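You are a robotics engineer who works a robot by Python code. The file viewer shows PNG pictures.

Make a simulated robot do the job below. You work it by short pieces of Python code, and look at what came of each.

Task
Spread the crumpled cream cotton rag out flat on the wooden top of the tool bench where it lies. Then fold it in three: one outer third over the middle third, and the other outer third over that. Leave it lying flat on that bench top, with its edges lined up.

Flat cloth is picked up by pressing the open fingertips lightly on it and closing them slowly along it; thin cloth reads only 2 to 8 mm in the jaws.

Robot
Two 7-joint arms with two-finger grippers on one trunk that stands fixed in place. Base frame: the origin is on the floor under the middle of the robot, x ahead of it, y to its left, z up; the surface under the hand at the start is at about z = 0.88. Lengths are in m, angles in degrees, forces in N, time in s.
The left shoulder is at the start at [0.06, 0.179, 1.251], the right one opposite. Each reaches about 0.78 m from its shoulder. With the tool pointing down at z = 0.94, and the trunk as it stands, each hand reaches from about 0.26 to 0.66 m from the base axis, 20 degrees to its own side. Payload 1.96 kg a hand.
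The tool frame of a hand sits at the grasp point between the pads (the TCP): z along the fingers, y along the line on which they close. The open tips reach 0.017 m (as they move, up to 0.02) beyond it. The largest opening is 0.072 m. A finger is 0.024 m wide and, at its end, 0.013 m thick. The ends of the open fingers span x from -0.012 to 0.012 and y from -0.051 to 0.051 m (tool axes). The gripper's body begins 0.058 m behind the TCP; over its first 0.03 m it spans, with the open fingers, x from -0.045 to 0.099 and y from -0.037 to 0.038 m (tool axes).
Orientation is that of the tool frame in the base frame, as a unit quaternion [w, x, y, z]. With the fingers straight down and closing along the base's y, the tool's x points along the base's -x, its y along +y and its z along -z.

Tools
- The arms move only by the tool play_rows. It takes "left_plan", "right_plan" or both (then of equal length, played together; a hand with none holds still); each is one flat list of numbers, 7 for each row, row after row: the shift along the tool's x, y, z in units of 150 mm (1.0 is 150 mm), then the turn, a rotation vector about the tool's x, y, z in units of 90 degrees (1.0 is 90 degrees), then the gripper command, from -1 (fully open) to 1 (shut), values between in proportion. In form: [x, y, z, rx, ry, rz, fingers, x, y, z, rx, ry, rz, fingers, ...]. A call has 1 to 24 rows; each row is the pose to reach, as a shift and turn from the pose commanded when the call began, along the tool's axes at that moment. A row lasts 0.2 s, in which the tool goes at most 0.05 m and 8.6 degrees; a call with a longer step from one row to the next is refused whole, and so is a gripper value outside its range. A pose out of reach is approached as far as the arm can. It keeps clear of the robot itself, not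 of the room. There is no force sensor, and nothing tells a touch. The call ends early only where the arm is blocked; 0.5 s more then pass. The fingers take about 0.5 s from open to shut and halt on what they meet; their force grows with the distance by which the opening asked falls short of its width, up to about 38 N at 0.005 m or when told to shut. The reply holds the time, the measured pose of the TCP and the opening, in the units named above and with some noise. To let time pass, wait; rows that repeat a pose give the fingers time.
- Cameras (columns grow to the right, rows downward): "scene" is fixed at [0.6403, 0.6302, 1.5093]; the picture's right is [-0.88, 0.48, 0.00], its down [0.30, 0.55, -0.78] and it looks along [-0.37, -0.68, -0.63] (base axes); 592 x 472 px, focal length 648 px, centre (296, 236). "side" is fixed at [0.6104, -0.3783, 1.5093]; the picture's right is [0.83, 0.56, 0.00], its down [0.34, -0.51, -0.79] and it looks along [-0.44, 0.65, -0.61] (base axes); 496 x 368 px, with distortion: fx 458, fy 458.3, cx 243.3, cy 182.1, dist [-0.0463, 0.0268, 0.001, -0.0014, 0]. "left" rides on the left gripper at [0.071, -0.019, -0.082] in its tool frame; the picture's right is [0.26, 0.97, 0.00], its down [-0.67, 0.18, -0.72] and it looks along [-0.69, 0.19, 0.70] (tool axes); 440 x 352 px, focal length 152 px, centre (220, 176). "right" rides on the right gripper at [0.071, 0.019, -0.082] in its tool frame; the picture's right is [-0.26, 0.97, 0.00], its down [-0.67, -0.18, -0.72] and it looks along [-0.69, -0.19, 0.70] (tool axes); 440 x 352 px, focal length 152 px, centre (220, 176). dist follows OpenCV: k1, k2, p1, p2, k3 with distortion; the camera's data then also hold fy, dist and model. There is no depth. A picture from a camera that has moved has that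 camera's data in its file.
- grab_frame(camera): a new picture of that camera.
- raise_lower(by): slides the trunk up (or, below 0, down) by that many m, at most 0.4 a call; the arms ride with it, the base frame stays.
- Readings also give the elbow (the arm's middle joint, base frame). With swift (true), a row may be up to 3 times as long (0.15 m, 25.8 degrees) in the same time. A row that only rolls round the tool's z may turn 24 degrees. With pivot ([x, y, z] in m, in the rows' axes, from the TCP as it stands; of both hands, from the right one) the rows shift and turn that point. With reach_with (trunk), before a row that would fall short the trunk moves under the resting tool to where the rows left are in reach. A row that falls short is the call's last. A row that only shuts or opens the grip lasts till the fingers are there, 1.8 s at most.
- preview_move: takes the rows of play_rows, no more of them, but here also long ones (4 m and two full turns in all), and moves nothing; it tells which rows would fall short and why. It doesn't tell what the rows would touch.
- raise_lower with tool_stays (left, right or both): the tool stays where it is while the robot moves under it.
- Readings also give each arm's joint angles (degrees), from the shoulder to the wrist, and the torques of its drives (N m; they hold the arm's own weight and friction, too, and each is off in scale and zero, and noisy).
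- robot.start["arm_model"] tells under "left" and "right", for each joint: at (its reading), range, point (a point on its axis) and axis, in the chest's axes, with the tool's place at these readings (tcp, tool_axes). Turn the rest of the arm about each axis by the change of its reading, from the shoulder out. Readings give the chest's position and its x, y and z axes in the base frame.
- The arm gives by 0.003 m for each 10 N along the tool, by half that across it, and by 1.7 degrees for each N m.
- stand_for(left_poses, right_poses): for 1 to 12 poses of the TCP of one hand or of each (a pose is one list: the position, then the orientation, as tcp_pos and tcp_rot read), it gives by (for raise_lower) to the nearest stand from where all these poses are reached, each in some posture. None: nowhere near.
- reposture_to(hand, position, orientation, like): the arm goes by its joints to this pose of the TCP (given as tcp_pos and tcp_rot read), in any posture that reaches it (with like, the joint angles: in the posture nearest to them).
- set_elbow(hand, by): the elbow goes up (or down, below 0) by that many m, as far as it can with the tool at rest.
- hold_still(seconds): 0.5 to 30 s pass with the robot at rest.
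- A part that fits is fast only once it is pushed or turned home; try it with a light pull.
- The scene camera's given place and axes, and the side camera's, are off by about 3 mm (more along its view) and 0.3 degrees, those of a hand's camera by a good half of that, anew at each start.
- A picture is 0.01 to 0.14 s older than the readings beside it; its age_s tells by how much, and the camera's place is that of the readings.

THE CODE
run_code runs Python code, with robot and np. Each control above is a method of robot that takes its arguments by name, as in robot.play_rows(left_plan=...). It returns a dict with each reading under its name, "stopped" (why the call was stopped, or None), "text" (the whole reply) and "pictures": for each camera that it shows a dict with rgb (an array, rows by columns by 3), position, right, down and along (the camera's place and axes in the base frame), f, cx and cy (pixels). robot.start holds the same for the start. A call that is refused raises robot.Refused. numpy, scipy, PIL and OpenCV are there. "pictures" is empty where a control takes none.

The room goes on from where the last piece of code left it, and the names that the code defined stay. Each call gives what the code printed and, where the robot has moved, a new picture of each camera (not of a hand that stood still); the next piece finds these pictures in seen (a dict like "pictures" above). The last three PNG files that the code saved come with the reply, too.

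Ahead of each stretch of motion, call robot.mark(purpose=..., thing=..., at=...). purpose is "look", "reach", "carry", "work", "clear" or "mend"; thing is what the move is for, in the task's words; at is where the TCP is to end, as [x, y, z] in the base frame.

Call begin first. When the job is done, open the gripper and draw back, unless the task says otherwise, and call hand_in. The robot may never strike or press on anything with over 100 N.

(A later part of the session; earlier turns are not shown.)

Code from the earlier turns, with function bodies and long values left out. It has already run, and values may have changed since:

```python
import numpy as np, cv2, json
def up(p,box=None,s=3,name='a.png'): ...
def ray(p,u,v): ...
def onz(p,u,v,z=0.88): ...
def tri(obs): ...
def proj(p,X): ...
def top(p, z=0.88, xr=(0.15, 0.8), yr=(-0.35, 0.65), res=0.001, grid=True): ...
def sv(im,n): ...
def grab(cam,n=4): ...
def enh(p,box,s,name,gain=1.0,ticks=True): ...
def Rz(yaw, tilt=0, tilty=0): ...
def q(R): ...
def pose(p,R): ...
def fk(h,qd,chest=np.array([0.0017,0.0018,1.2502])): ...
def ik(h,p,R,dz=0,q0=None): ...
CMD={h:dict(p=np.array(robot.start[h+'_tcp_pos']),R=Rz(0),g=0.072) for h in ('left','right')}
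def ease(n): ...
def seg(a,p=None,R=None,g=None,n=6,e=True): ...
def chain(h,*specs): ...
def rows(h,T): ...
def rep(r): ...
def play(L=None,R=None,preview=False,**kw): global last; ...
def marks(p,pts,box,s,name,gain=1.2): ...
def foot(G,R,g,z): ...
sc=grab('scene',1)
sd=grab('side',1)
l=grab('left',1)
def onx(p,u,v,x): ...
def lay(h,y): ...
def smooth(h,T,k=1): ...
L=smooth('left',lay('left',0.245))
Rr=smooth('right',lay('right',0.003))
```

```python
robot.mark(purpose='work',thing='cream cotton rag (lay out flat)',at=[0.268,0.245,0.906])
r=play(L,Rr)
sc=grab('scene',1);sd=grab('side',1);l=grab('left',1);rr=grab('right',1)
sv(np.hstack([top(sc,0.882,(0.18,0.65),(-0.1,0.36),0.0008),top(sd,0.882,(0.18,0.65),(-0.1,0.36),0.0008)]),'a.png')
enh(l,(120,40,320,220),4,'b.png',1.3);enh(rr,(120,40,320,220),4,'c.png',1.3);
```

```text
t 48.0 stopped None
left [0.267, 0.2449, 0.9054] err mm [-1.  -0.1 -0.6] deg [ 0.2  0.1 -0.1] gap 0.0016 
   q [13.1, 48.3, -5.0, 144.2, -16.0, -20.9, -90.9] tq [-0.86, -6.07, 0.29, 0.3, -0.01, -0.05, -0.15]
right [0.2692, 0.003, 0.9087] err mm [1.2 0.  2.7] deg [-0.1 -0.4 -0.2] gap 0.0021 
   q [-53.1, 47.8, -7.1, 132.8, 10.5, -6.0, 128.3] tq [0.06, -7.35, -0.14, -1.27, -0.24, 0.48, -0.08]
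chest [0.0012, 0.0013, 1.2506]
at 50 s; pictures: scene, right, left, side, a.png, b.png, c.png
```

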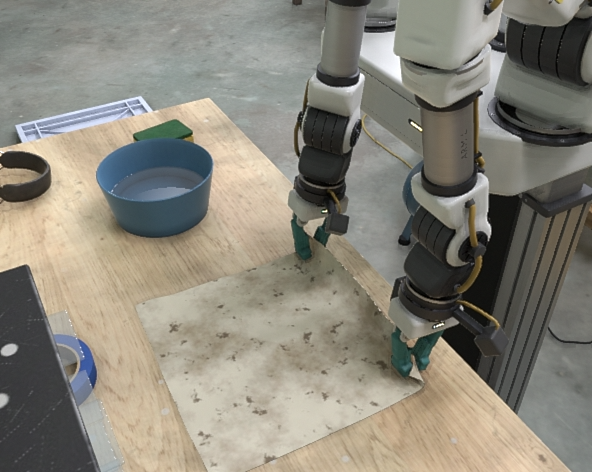

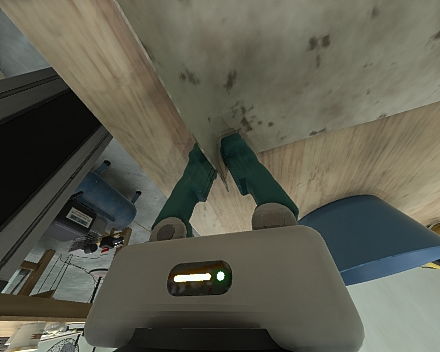

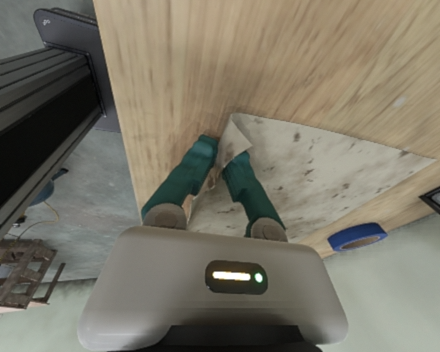

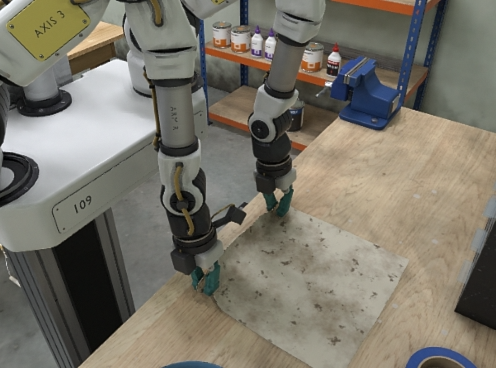

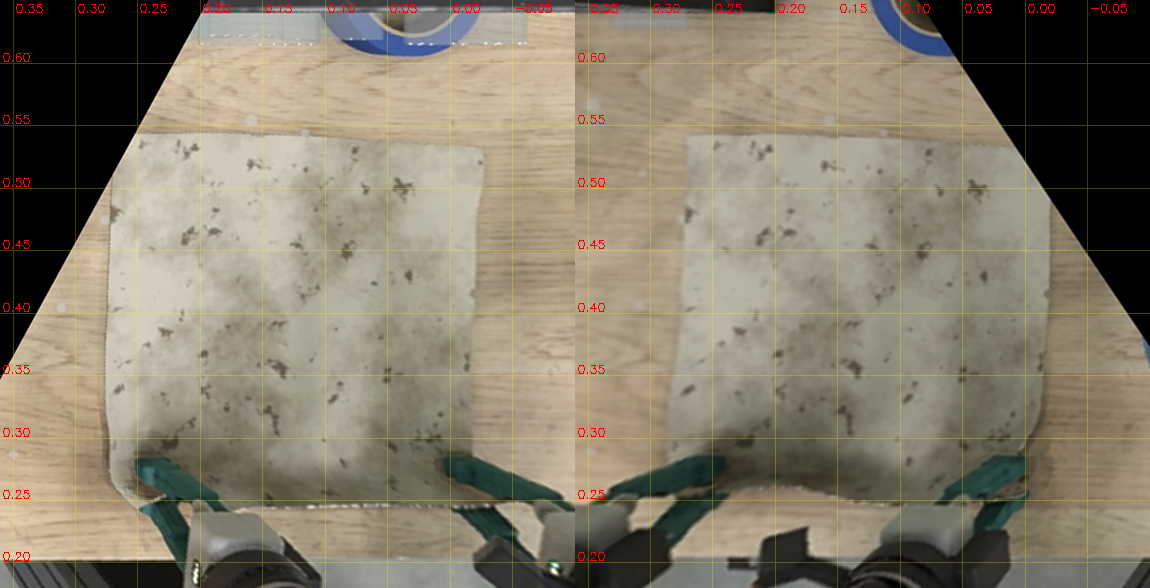

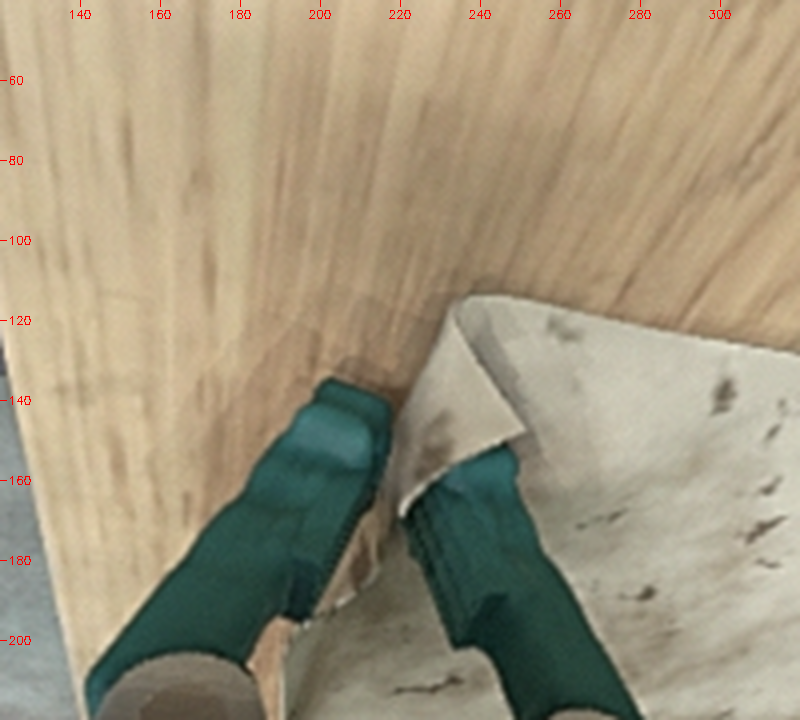

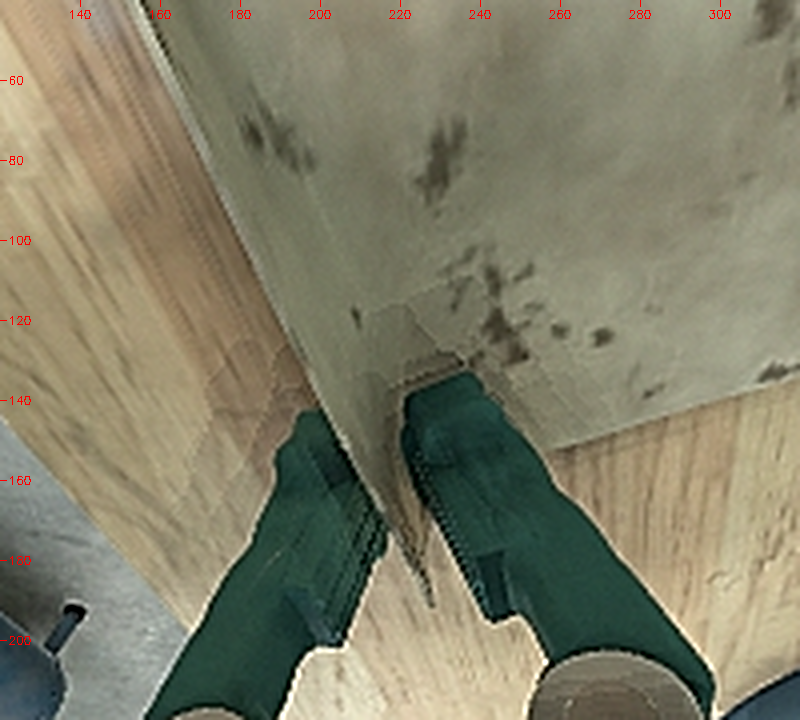

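```python
def rel(h,y):
    return chain(h,dict(p=[0.252,y,0.908],g=0.045,R=Rz(-90,5),n=4,e=False),dict(p=[0.246,y,0.955],g=0.05,R=Rz(-90,0),n=5))
L=rel('left',0.245);Rr=rel('right',0.003)
r=play(L,Rr,preview=True)
if 'every row' in r['text']:
    robot.mark(purpose='clear',thing='cream cotton rag',at=[0.246,0.245,0.955])
    r=play(L,Rr)
    sc=grab('scene',1);sd=grab('side',1);l=grab('left',1);rr=grab('right',1)
    sv(np.hstack([top(sc,0.882,(0.18,0.65),(-0.1,0.36),0.0008),top(sd,0.882,(0.18,0.65),(-0.1,0.36),0.0008)]),'a.png')
    enh(l,(120,40,320,220),4,'b.png',1.3);enh(rr,(120,40,320,220),4,'c.png',1.3);
```

```text
left hand would fall short: row 6, 7, 8, 9 (row 6: joint 4 at its end (1 is at the shoulder); short by 0.006 m and 0.0 degrees; the last pose is in reach with the trunk moved by 0.05 m; with reach_with the robot looks for a place from which the rows are in reach)
at 54 s; pictures: scene, side
```

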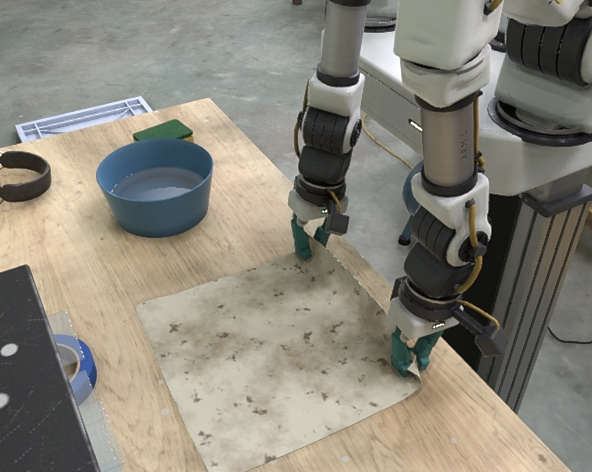

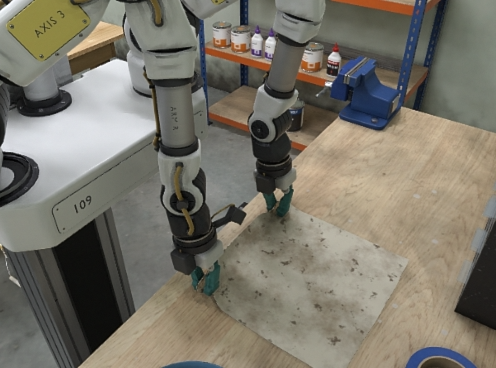

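```python
def rel(h,y,y2):
    return chain(h,dict(p=[0.253,y,0.908],g=0.045,R=Rz(-90,2),n=4,e=False),dict(p=[0.252,y2,0.955],g=0.05,R=Rz(-90,-6),n=5))
L=rel('left',0.245,0.258);Rr=rel('right',0.003,0.003)
r=play(L,Rr,preview=True)
if 'every row' in r['text']:
    robot.mark(purpose='clear',thing='cream cotton rag',at=[0.252,0.258,0.955])
    r=play(L,Rr)
    sc=grab('scene',1);sd=grab('side',1);l=grab('left',1);rr=grab('right',1)
    sv(np.hstack([top(sc,0.882,(0.18,0.65),(-0.1,0.36),0.0008),top(sd,0.882,(0.18,0.65),(-0.1,0.36),0.0008)]),'a.png')
    enh(l,(120,40,320,220),4,'b.png',1.3);enh(rr,(120,40,320,220),4,'c.png',1.3);
```

```text
every row is in reach
t 60.3 stopped None
left [0.2499, 0.257, 0.9552] err mm [-2.1 -1.   0.2] deg [-0.2  0.  -0.2] gap 0.05 
   q [21.8, 34.2, 1.1, 144.2, -20.2, 7.7, -90.9] tq [-0.07, -5.99, 0.76, -1.24, 0.06, 0.18, -0.2]
right [0.2529, 0.0021, 0.9559] err mm [ 0.9 -0.9  0.9] deg [ 0.2 -0.2 -0. ] gap 0.0491 
   q [-34.9, 36.8, 5.4, 133.4, 2.3, 14.4, 127.0] tq [0.36, -7.86, 0.19, -2.61, -0.1, 0.35, -0.08]
chest [0.0013, 0.0014, 1.2505]
at 60 s; pictures: scene, right, left, side, a.png, b.png, c.png
```

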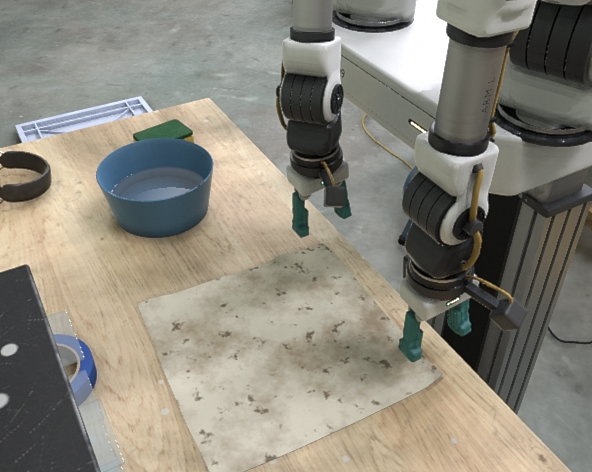

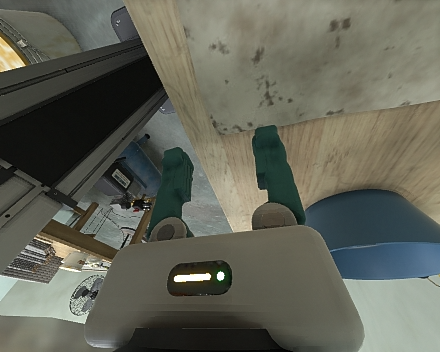

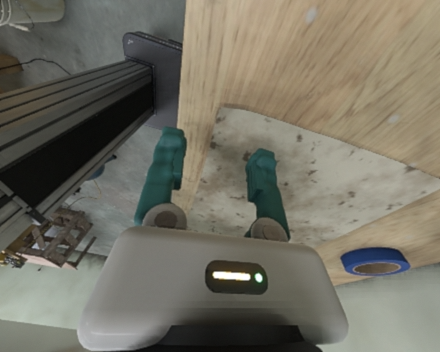

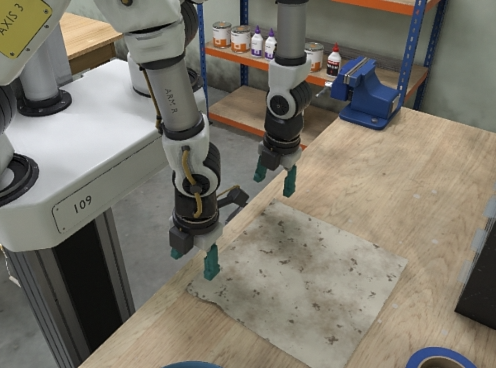

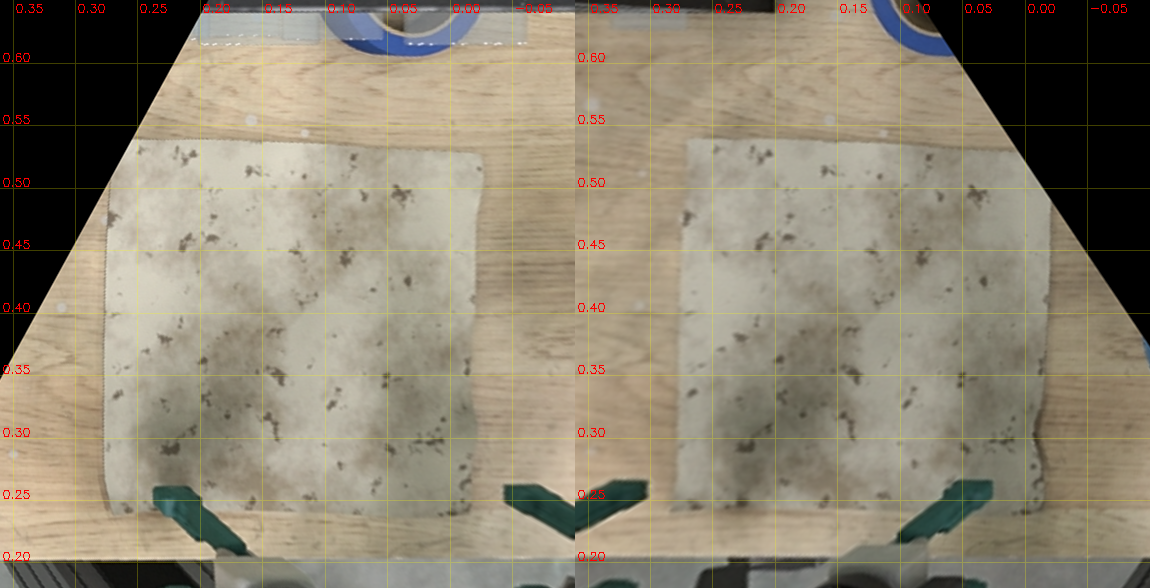

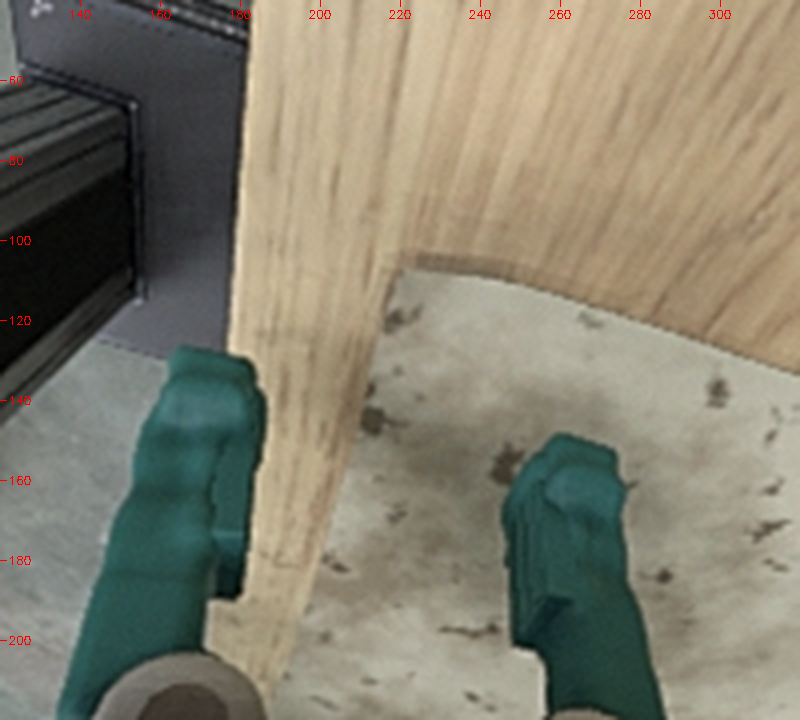

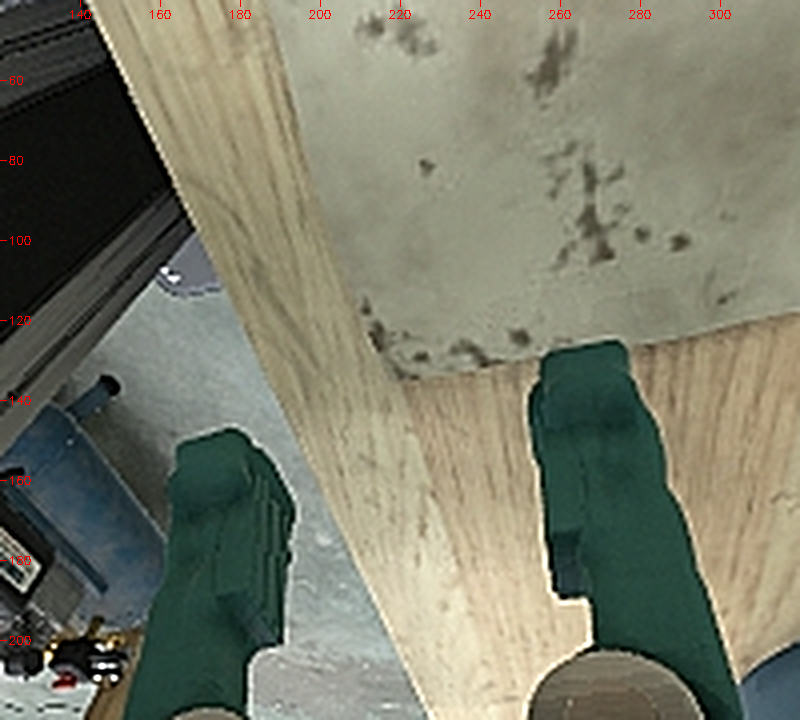

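```python
sc=grab('scene',3);sd=grab('side',3);l=grab('left',2);rr=grab('right',2)
FLAT=dict(sc=sc,sd=sd)
enh(sc,(125,230,455,472),4,'a.png',1.1);enh(sd,(175,185,420,368),5,'b.png',1.25)
sv(np.hstack([top(sc,0.882,(0.2,0.58),(-0.06,0.32),0.0005),top(sd,0.882,(0.2,0.58),(-0.06,0.32),0.0005)]),'c.png')
```

```text
at 60 s; pictures: a.png, b.png, c.png
```

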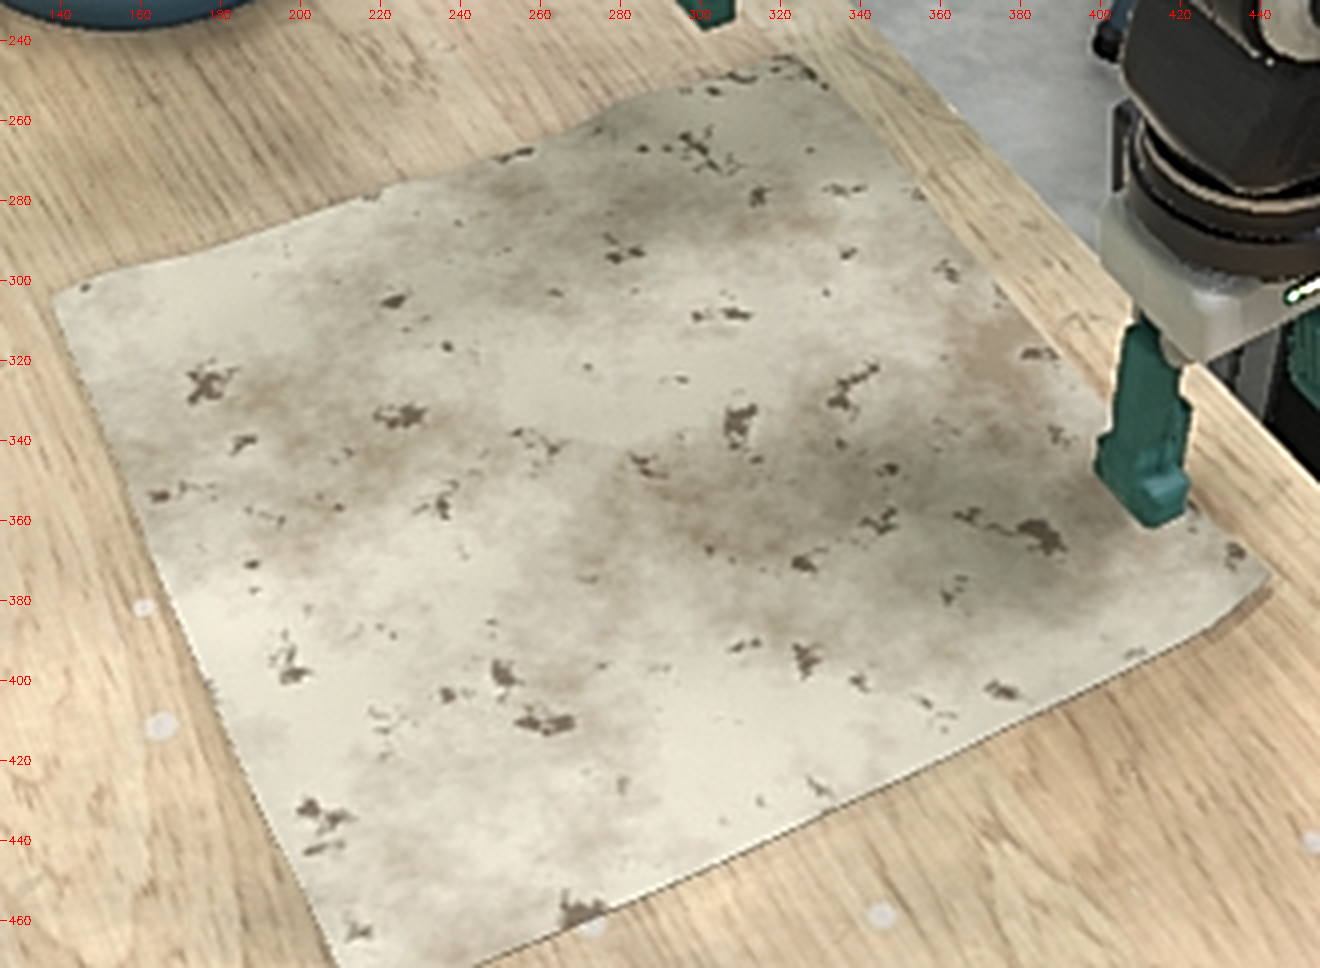

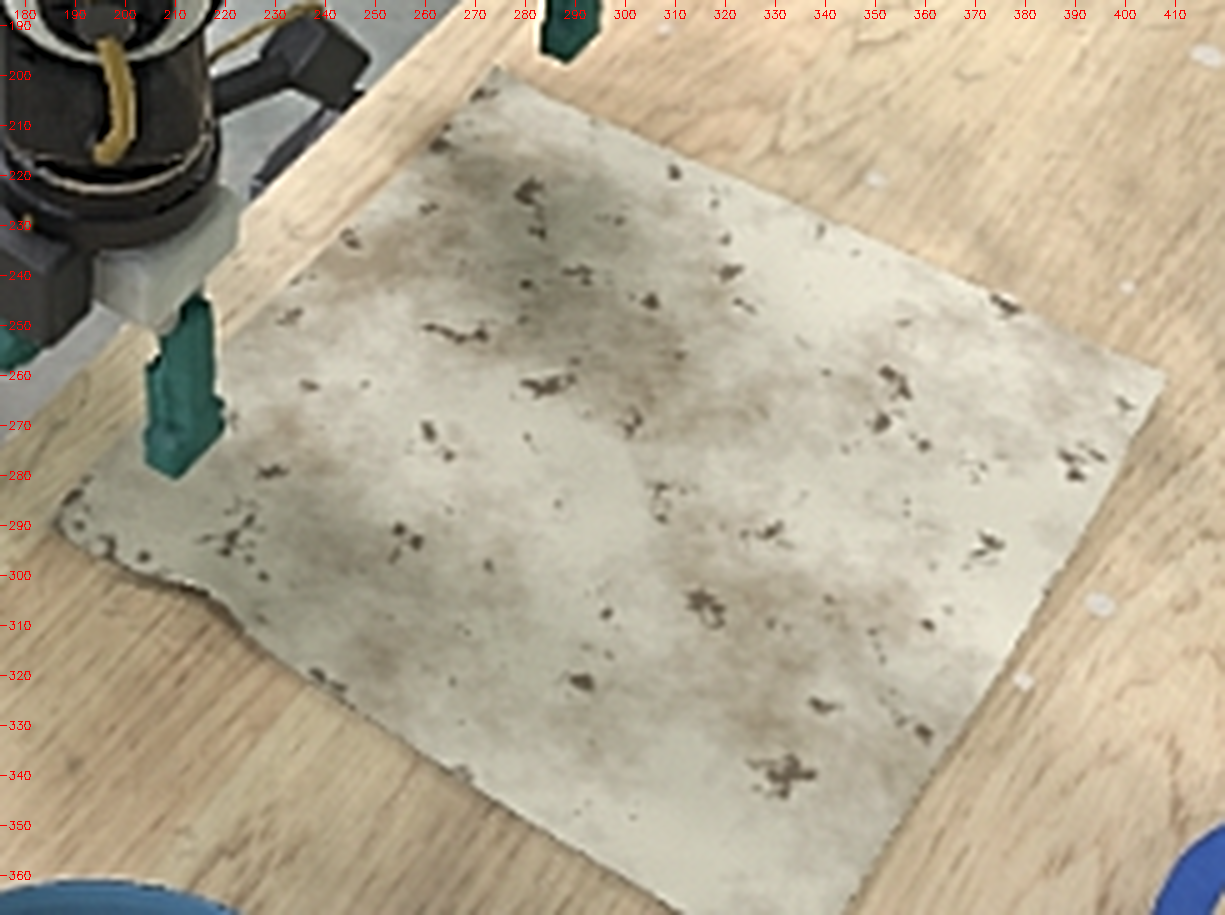

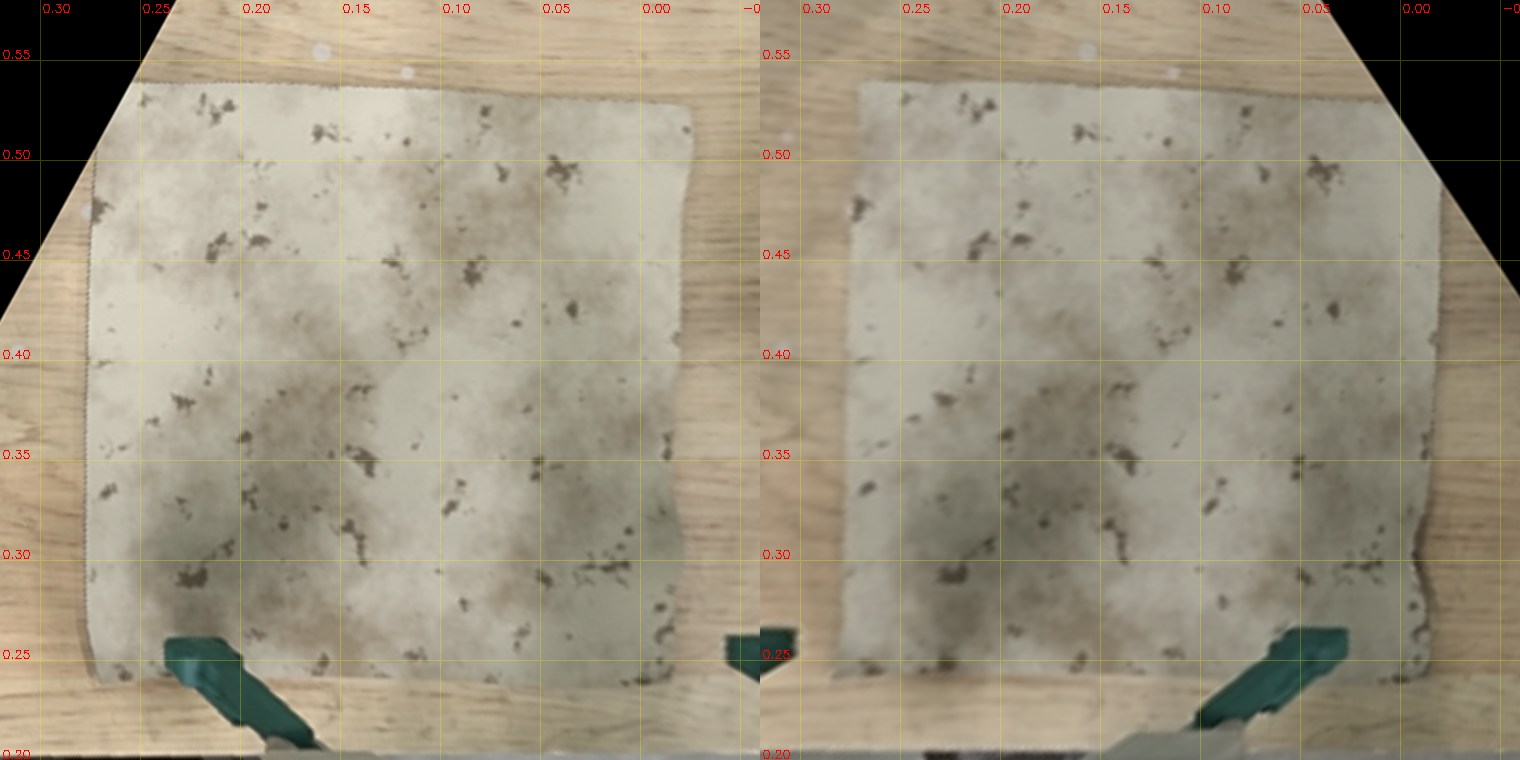

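```python
def intool(h,u,v,x=0.012):
    s=1 if h=='left' else -1
    o=np.array([0.071,-0.019*s,-0.082]);rt=np.array([0.2625*s,0.965,0]);dn=np.array([-0.674,0.183*s,-0.715]);al=np.array([-0.690,0.188*s,0.699])
    d=al+(u-220)/152.3*rt+(v-176)/152.3*dn
    return (o+d*(x-o[0])/d[0]).round(4)
for u,v in [(183,129),(163,127),(260,148),(273,152)]: print('gap50',intool('left',u,v))
for u,v in [(218,141),(202,134.5),(227,143.5),(243,144)]: print('shut',intool('left',u,v))
print('NL',tri([(sc,442.5,373.5),(sd,274,198),(l,220,107)]),'NR',tri([(sc,324,243.5),(sd,186,289.5),(rr,220,135)]))
print('FL',onz(sd,408,259.5,0.882),'FR',onz(sc,138,304,0.882))
print('ripple',tri([(sc,282,254.5),(sd,216,303)]))
for x,z,t in [(0.267,0.8995,0),(0.30,0.97,-5),(0.40,0.92,-15),(0.41,0.915,-20),(0.41,0.915,-25),(0.49,0.8995,0),(0.32,0.92,25)]:
    print(x,z,t,ik('left',np.array([x,0.257,z]),Rz(-90,t)),ik('right',np.array([x,0.0,z]),Rz(-90,t)))
```

```text
gap50 [ 0.012  -0.0301  0.0174]
gap50 [ 0.012  -0.043   0.0139]
gap50 [0.012  0.0294 0.0166]
gap50 [0.012  0.0403 0.0152]
shut [ 0.012  -0.0044  0.0126]
shut [ 0.012  -0.0164  0.0161]
shut [0.012  0.0024 0.0121]
shut [0.012  0.0152 0.0165]
NL (array([0.2424, 0.2738, 0.8904]), [0.0012, 0.0032, 0.0042]) NR (array([ 0.2402, -0.0129,  0.8836]), [0.001, 0.003, 0.0024])
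FL [0.53800717 0.27122108 0.882     ] FR [ 0.52646535 -0.02473108  0.882     ]
ripple (array([ 0.3094, -0.0123,  0.8922]), [0.0019, 0.0019])
0.267 0.8995 0 (array([  21.,   49.,    1.,  138.,    3.,   -7., -114.]), 0.0, 0.0) (array([-41.,  50.,  -0., 129.,   4.,   2., 127.]), 0.0, 0.0)
0.3 0.97 -5 (array([  13.,   33.,   -4.,  136.,    3.,   16., -109.]), 0.0, 0.0) (array([-28.,  37.,   7., 127.,  -4.,  21., 127.]), 0.0, 0.0)
0.4 0.92 -15 (array([   8.,   56.,   -4.,  102.,    1.,   38., -101.]), 0.0, 0.0) (array([-17.,  59.,   9.,  93.,  -3.,  42., 116.]), 0.0, 0.0)
0.41 0.915 -20 (array([   8.,   60.,   -4.,   94.,   -0.,   46., -100.]), 0.0, 0.0) (array([-16.,  64.,  10.,  85.,  -2.,  50., 113.]), 0.0, 0.0)
0.41 0.915 -25 (array([  7.,  63.,  -4.,  88.,  -1.,  53., -99.]), 0.0, 0.0) (array([-15.,  66.,  10.,  81.,   0.,  55., 111.]), 1.9, 1.2)
0.49 0.8995 0 (array([   8.,   63.,   -2.,   89.,    4.,   29., -103.]), 0.0, 0.0) (array([-19.,  67.,   5.,  80.,  -8.,  34., 117.]), 0.0, 0.0)
0.32 0.92 25 (array([  35.,   49.,    9.,  143.,  -10.,  -34., -111.]), 0.0, 0.0) (array([-60.,  50., -14., 133.,  28., -19., 115.]), 0.0, 0.0)
at 60 s; pictures: none, as the robot has not moved
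```

```python
CMD['left']['p']=CMD['left']['p']+np.array([-0.001,-0.0007,0]);CMD['right']['p']=CMD['right']['p']+np.array([0.0007,-0.0004,0.0005])
GL=np.array([0.269,0.258,0.8995]);GR=np.array([0.2665,0.004,0.8995])
def pick(h,G,yaw=-90):
    return smooth(h,chain(h,dict(p=G+[0,0,0.018],R=Rz(yaw),g=0.037,n=4,e=False),dict(p=G,n=3)))+[dict(p=G,R=Rz(yaw),g=0.037)]+seg(dict(p=G,R=Rz(yaw),g=0.037),g=0.0,n=9,e=False)
L=pick('left',GL);Rr=pick('right',GR)
def look():
    global sc,sd,l,rr
    sc=grab('scene',1);sd=grab('side',1);l=grab('left',1);rr=grab('right',1)
    sv(np.hstack([top(sc,0.882,(0.18,0.58),(-0.07,0.33),0.0006),top(sd,0.882,(0.18,0.58),(-0.07,0.33),0.0006)]),'a.png')
    sv(np.hstack([enh(l,(140,60,300,220),4,None,1.3),enh(rr,(140,60,300,220),4,None,1.3)]),'b.png')
robot.mark(purpose='reach',thing='cream cotton rag (near corners)',at=[float(x) for x in GL])
r=play(L,Rr);look()
```

```text
t 77.3 stopped None
left [0.2692, 0.2579, 0.8986] err mm [ 0.2 -0.1 -0.9] deg [0.  0.  0.1] gap 0.0 
   q [16.7, 48.8, -3.2, 138.1, -20.1, -7.4, -88.9] tq [-0.6, -6.13, 0.41, -0.14, -0.04, -0.02, -0.13]
right [0.2675, 0.0035, 0.9015] err mm [ 1.  -0.5  2. ] deg [-0.2  0.2 -0. ] gap 0.0084 
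   q [-41.6, 48.9, -0.3, 128.4, 2.9, 2.7, 128.6] tq [-0.11, -7.26, -0.07, -1.28, -0.14, 0.24, -0.04]
chest [0.0011, 0.0013, 1.2506]
at 77 s; pictures: scene, right, left, side, a.png, b.png
```

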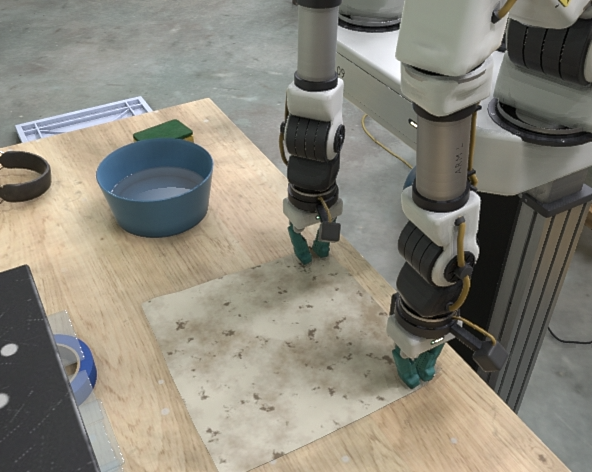

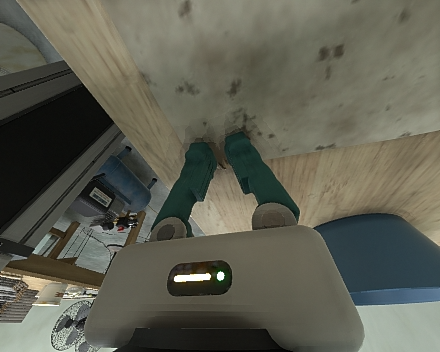

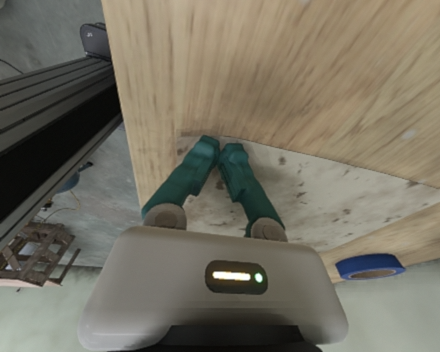

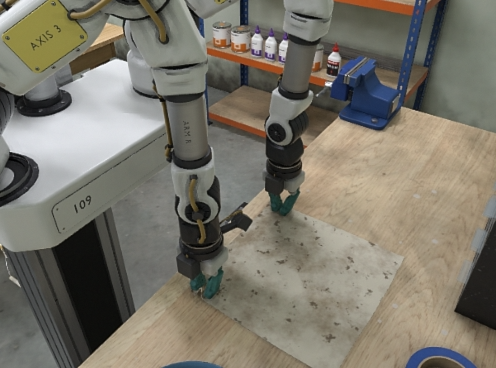

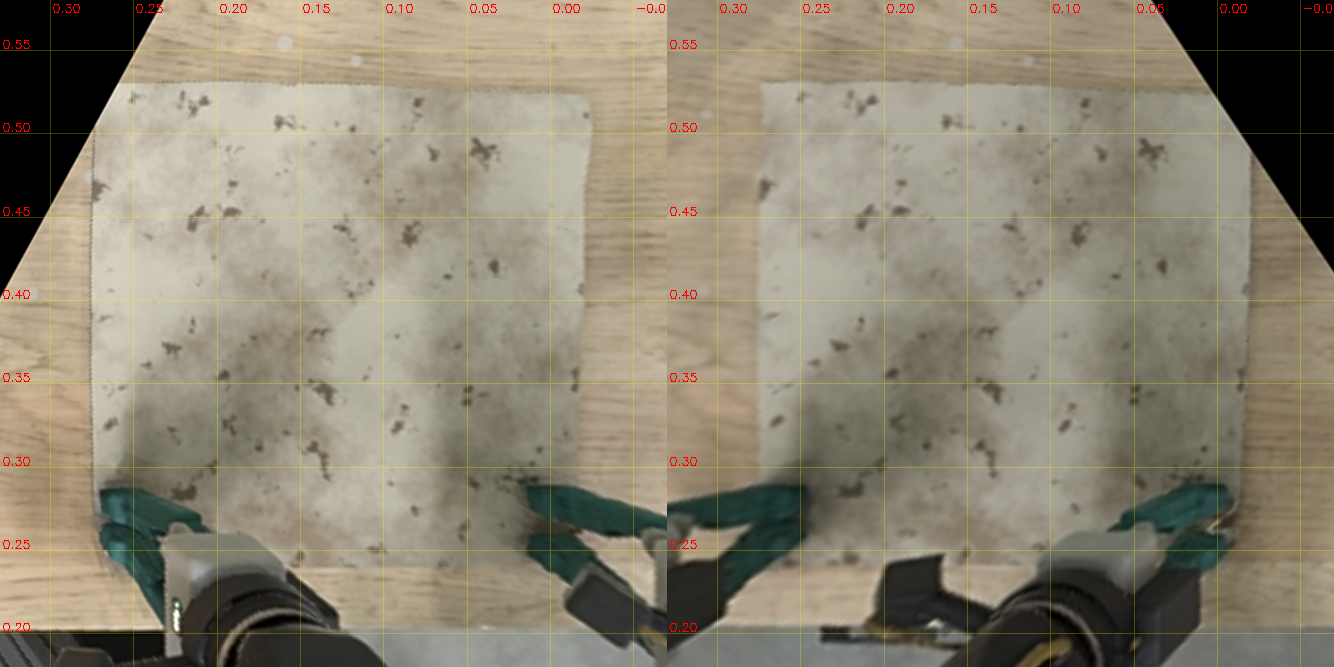

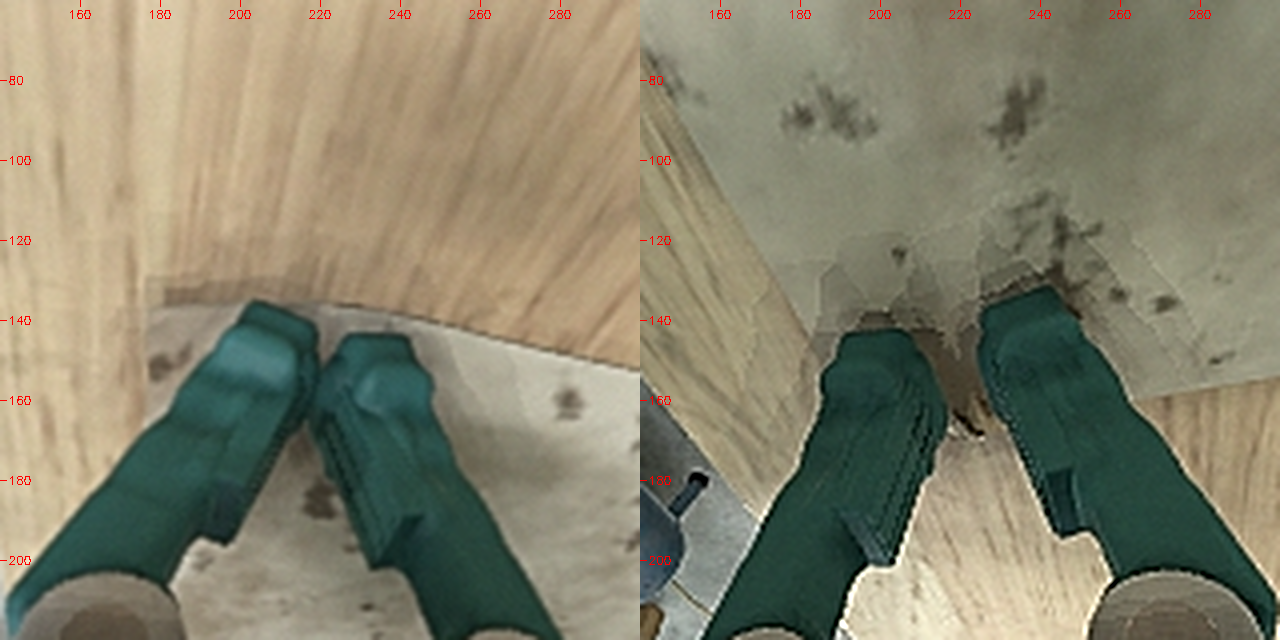

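```python
sc=grab('scene',3);sd=grab('side',3);l=grab('left',2);rr=grab('right',2)
a=enh(sd,(175,255,245,320),10,None,1.4);b=enh(sc,(275,220,345,285),10,None,1.2);sv(np.hstack([a,b]),'a.png')
sv(np.hstack([top(l,0.882,(0.2,0.36),(0.17,0.31),0.00025),top(rr,0.882,(0.2,0.36),(-0.04,0.10),0.00025)]),'b.png')
enh(rr,(170,100,280,200),9,'c.png',1.6)
print(onz(l,178,137,0.886),onz(l,176,165,0.884),onz(rr,183,143,0.883),onz(rr,150,90,0.883),onz(rr,265,159,0.882))
```

```text
[0.23624872 0.26608007 0.886     ] [0.2362213  0.23714404 0.884     ] [0.23976334 0.01885615 0.883     ] [0.2367618  0.05810998 0.883     ] [ 0.29995891 -0.01488469  0.882     ]
at 77 s; pictures: a.png, b.png, c.png
```

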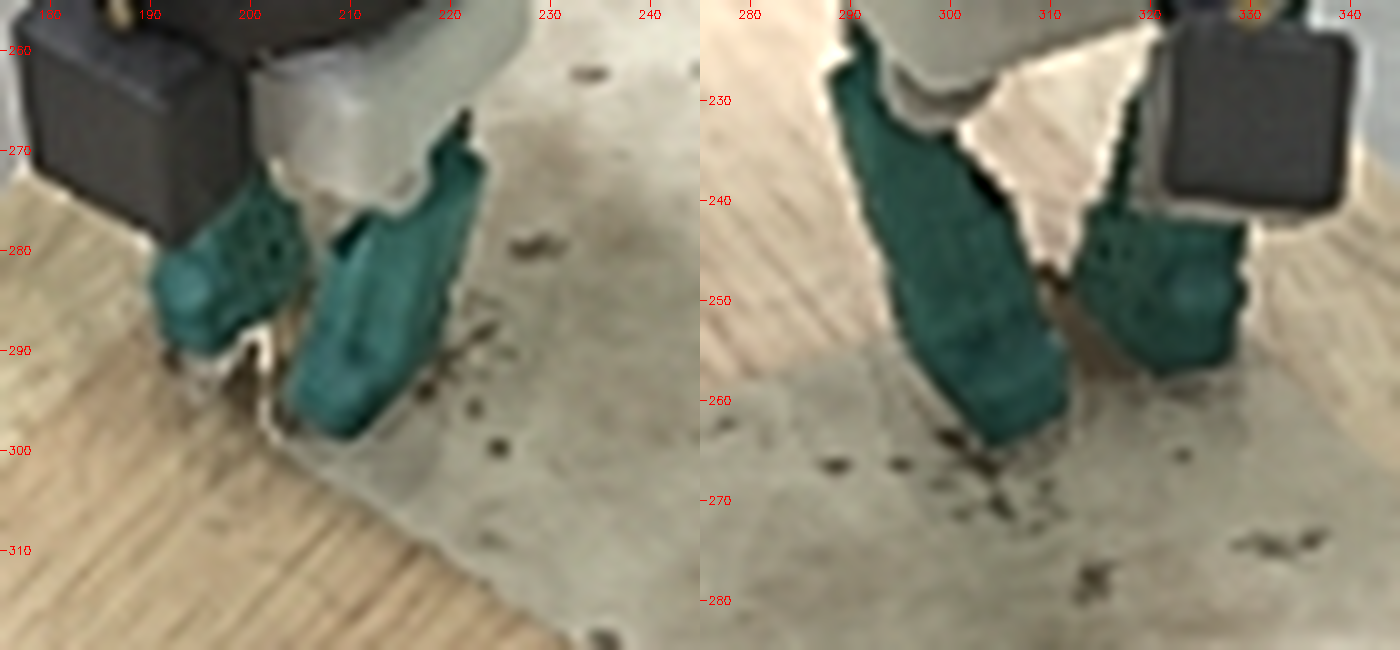

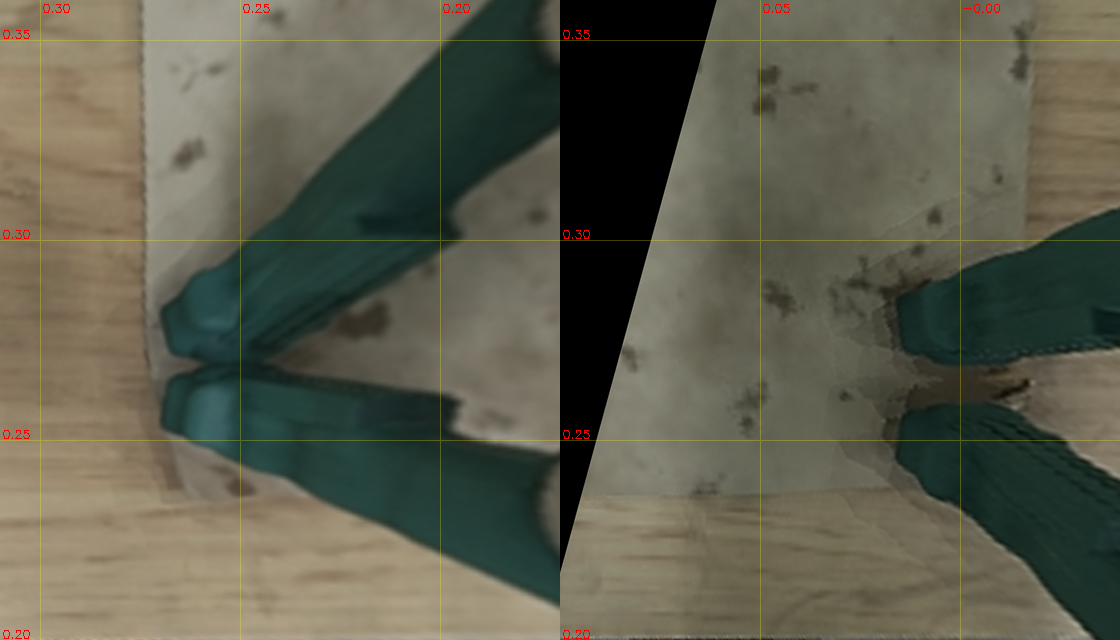

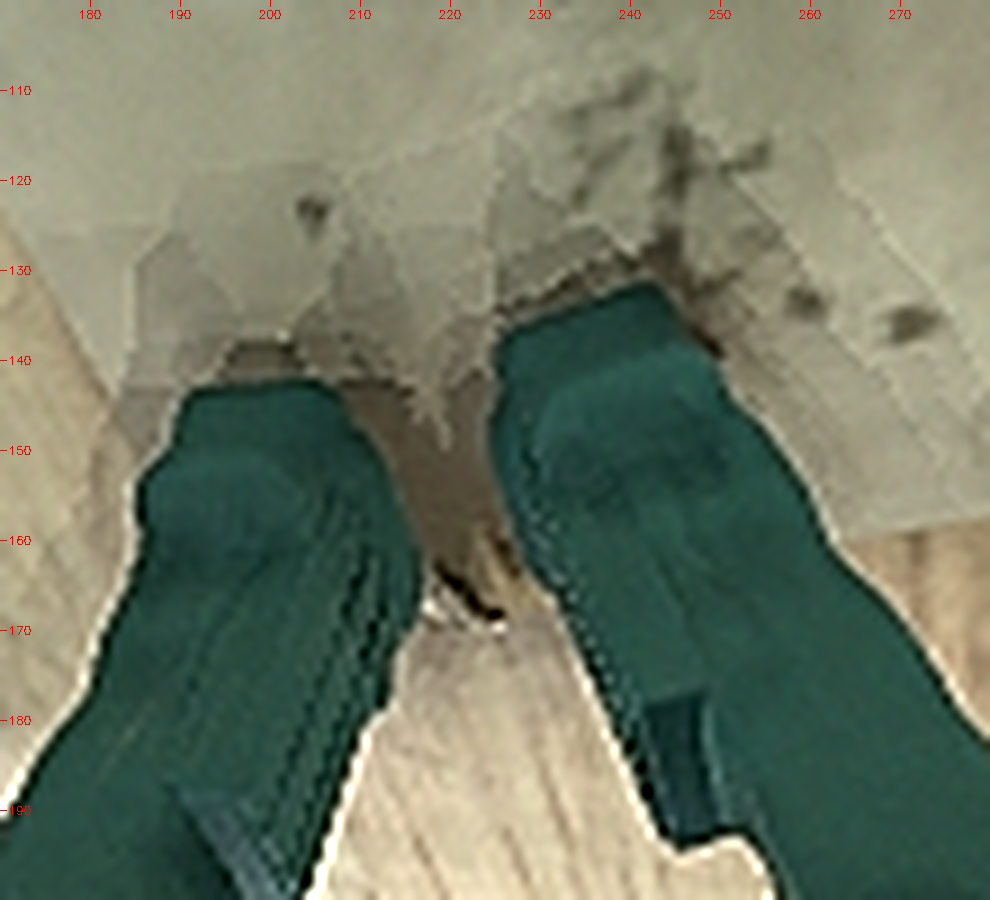

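```python
GL=np.array([0.272,0.260,0.8972])
robot.mark(purpose='mend',thing='cream cotton rag (near left corner)',at=[float(x) for x in GL])
L=chain('left',dict(p=[0.27,0.259,0.910],g=0.004,n=2,e=False),dict(p=GL+[0,0,0.012],g=0.046,n=3,e=False),dict(p=GL,n=3),dict(n=1),dict(p=GL-[0,0,0.001],g=0.0,n=12,e=False))
r=play(L);look()
```

```text
t 81.4 stopped stopped in row 11 (left hand): the arm was blocked; the commanded pose is now the measured one
left [0.2716, 0.2586, 0.9006] err mm [-0.4 -1.4  4.4] deg [-0.2  0.2  0.1] gap 0.0354 
   q [17.6, 48.1, -2.7, 137.8, -20.9, -6.3, -88.7] tq [-0.83, -5.75, 0.29, -0.73, 0.03, -0.1, -0.09]
right [0.2678, 0.0039, 0.9035] err mm [ 1.3 -0.1  4. ] deg [-0.2 -0.  -0. ] gap 0.0019 
   q [-41.6, 48.6, -0.2, 128.4, 2.9, 3.0, 128.6] tq [-0.69, -7.64, 0.07, -1.6, -0.16, 0.03, -0.07]
chest [0.0007, 0.0009, 1.2502]
at 81 s; pictures: scene, right, left, side, a.png, b.png
```

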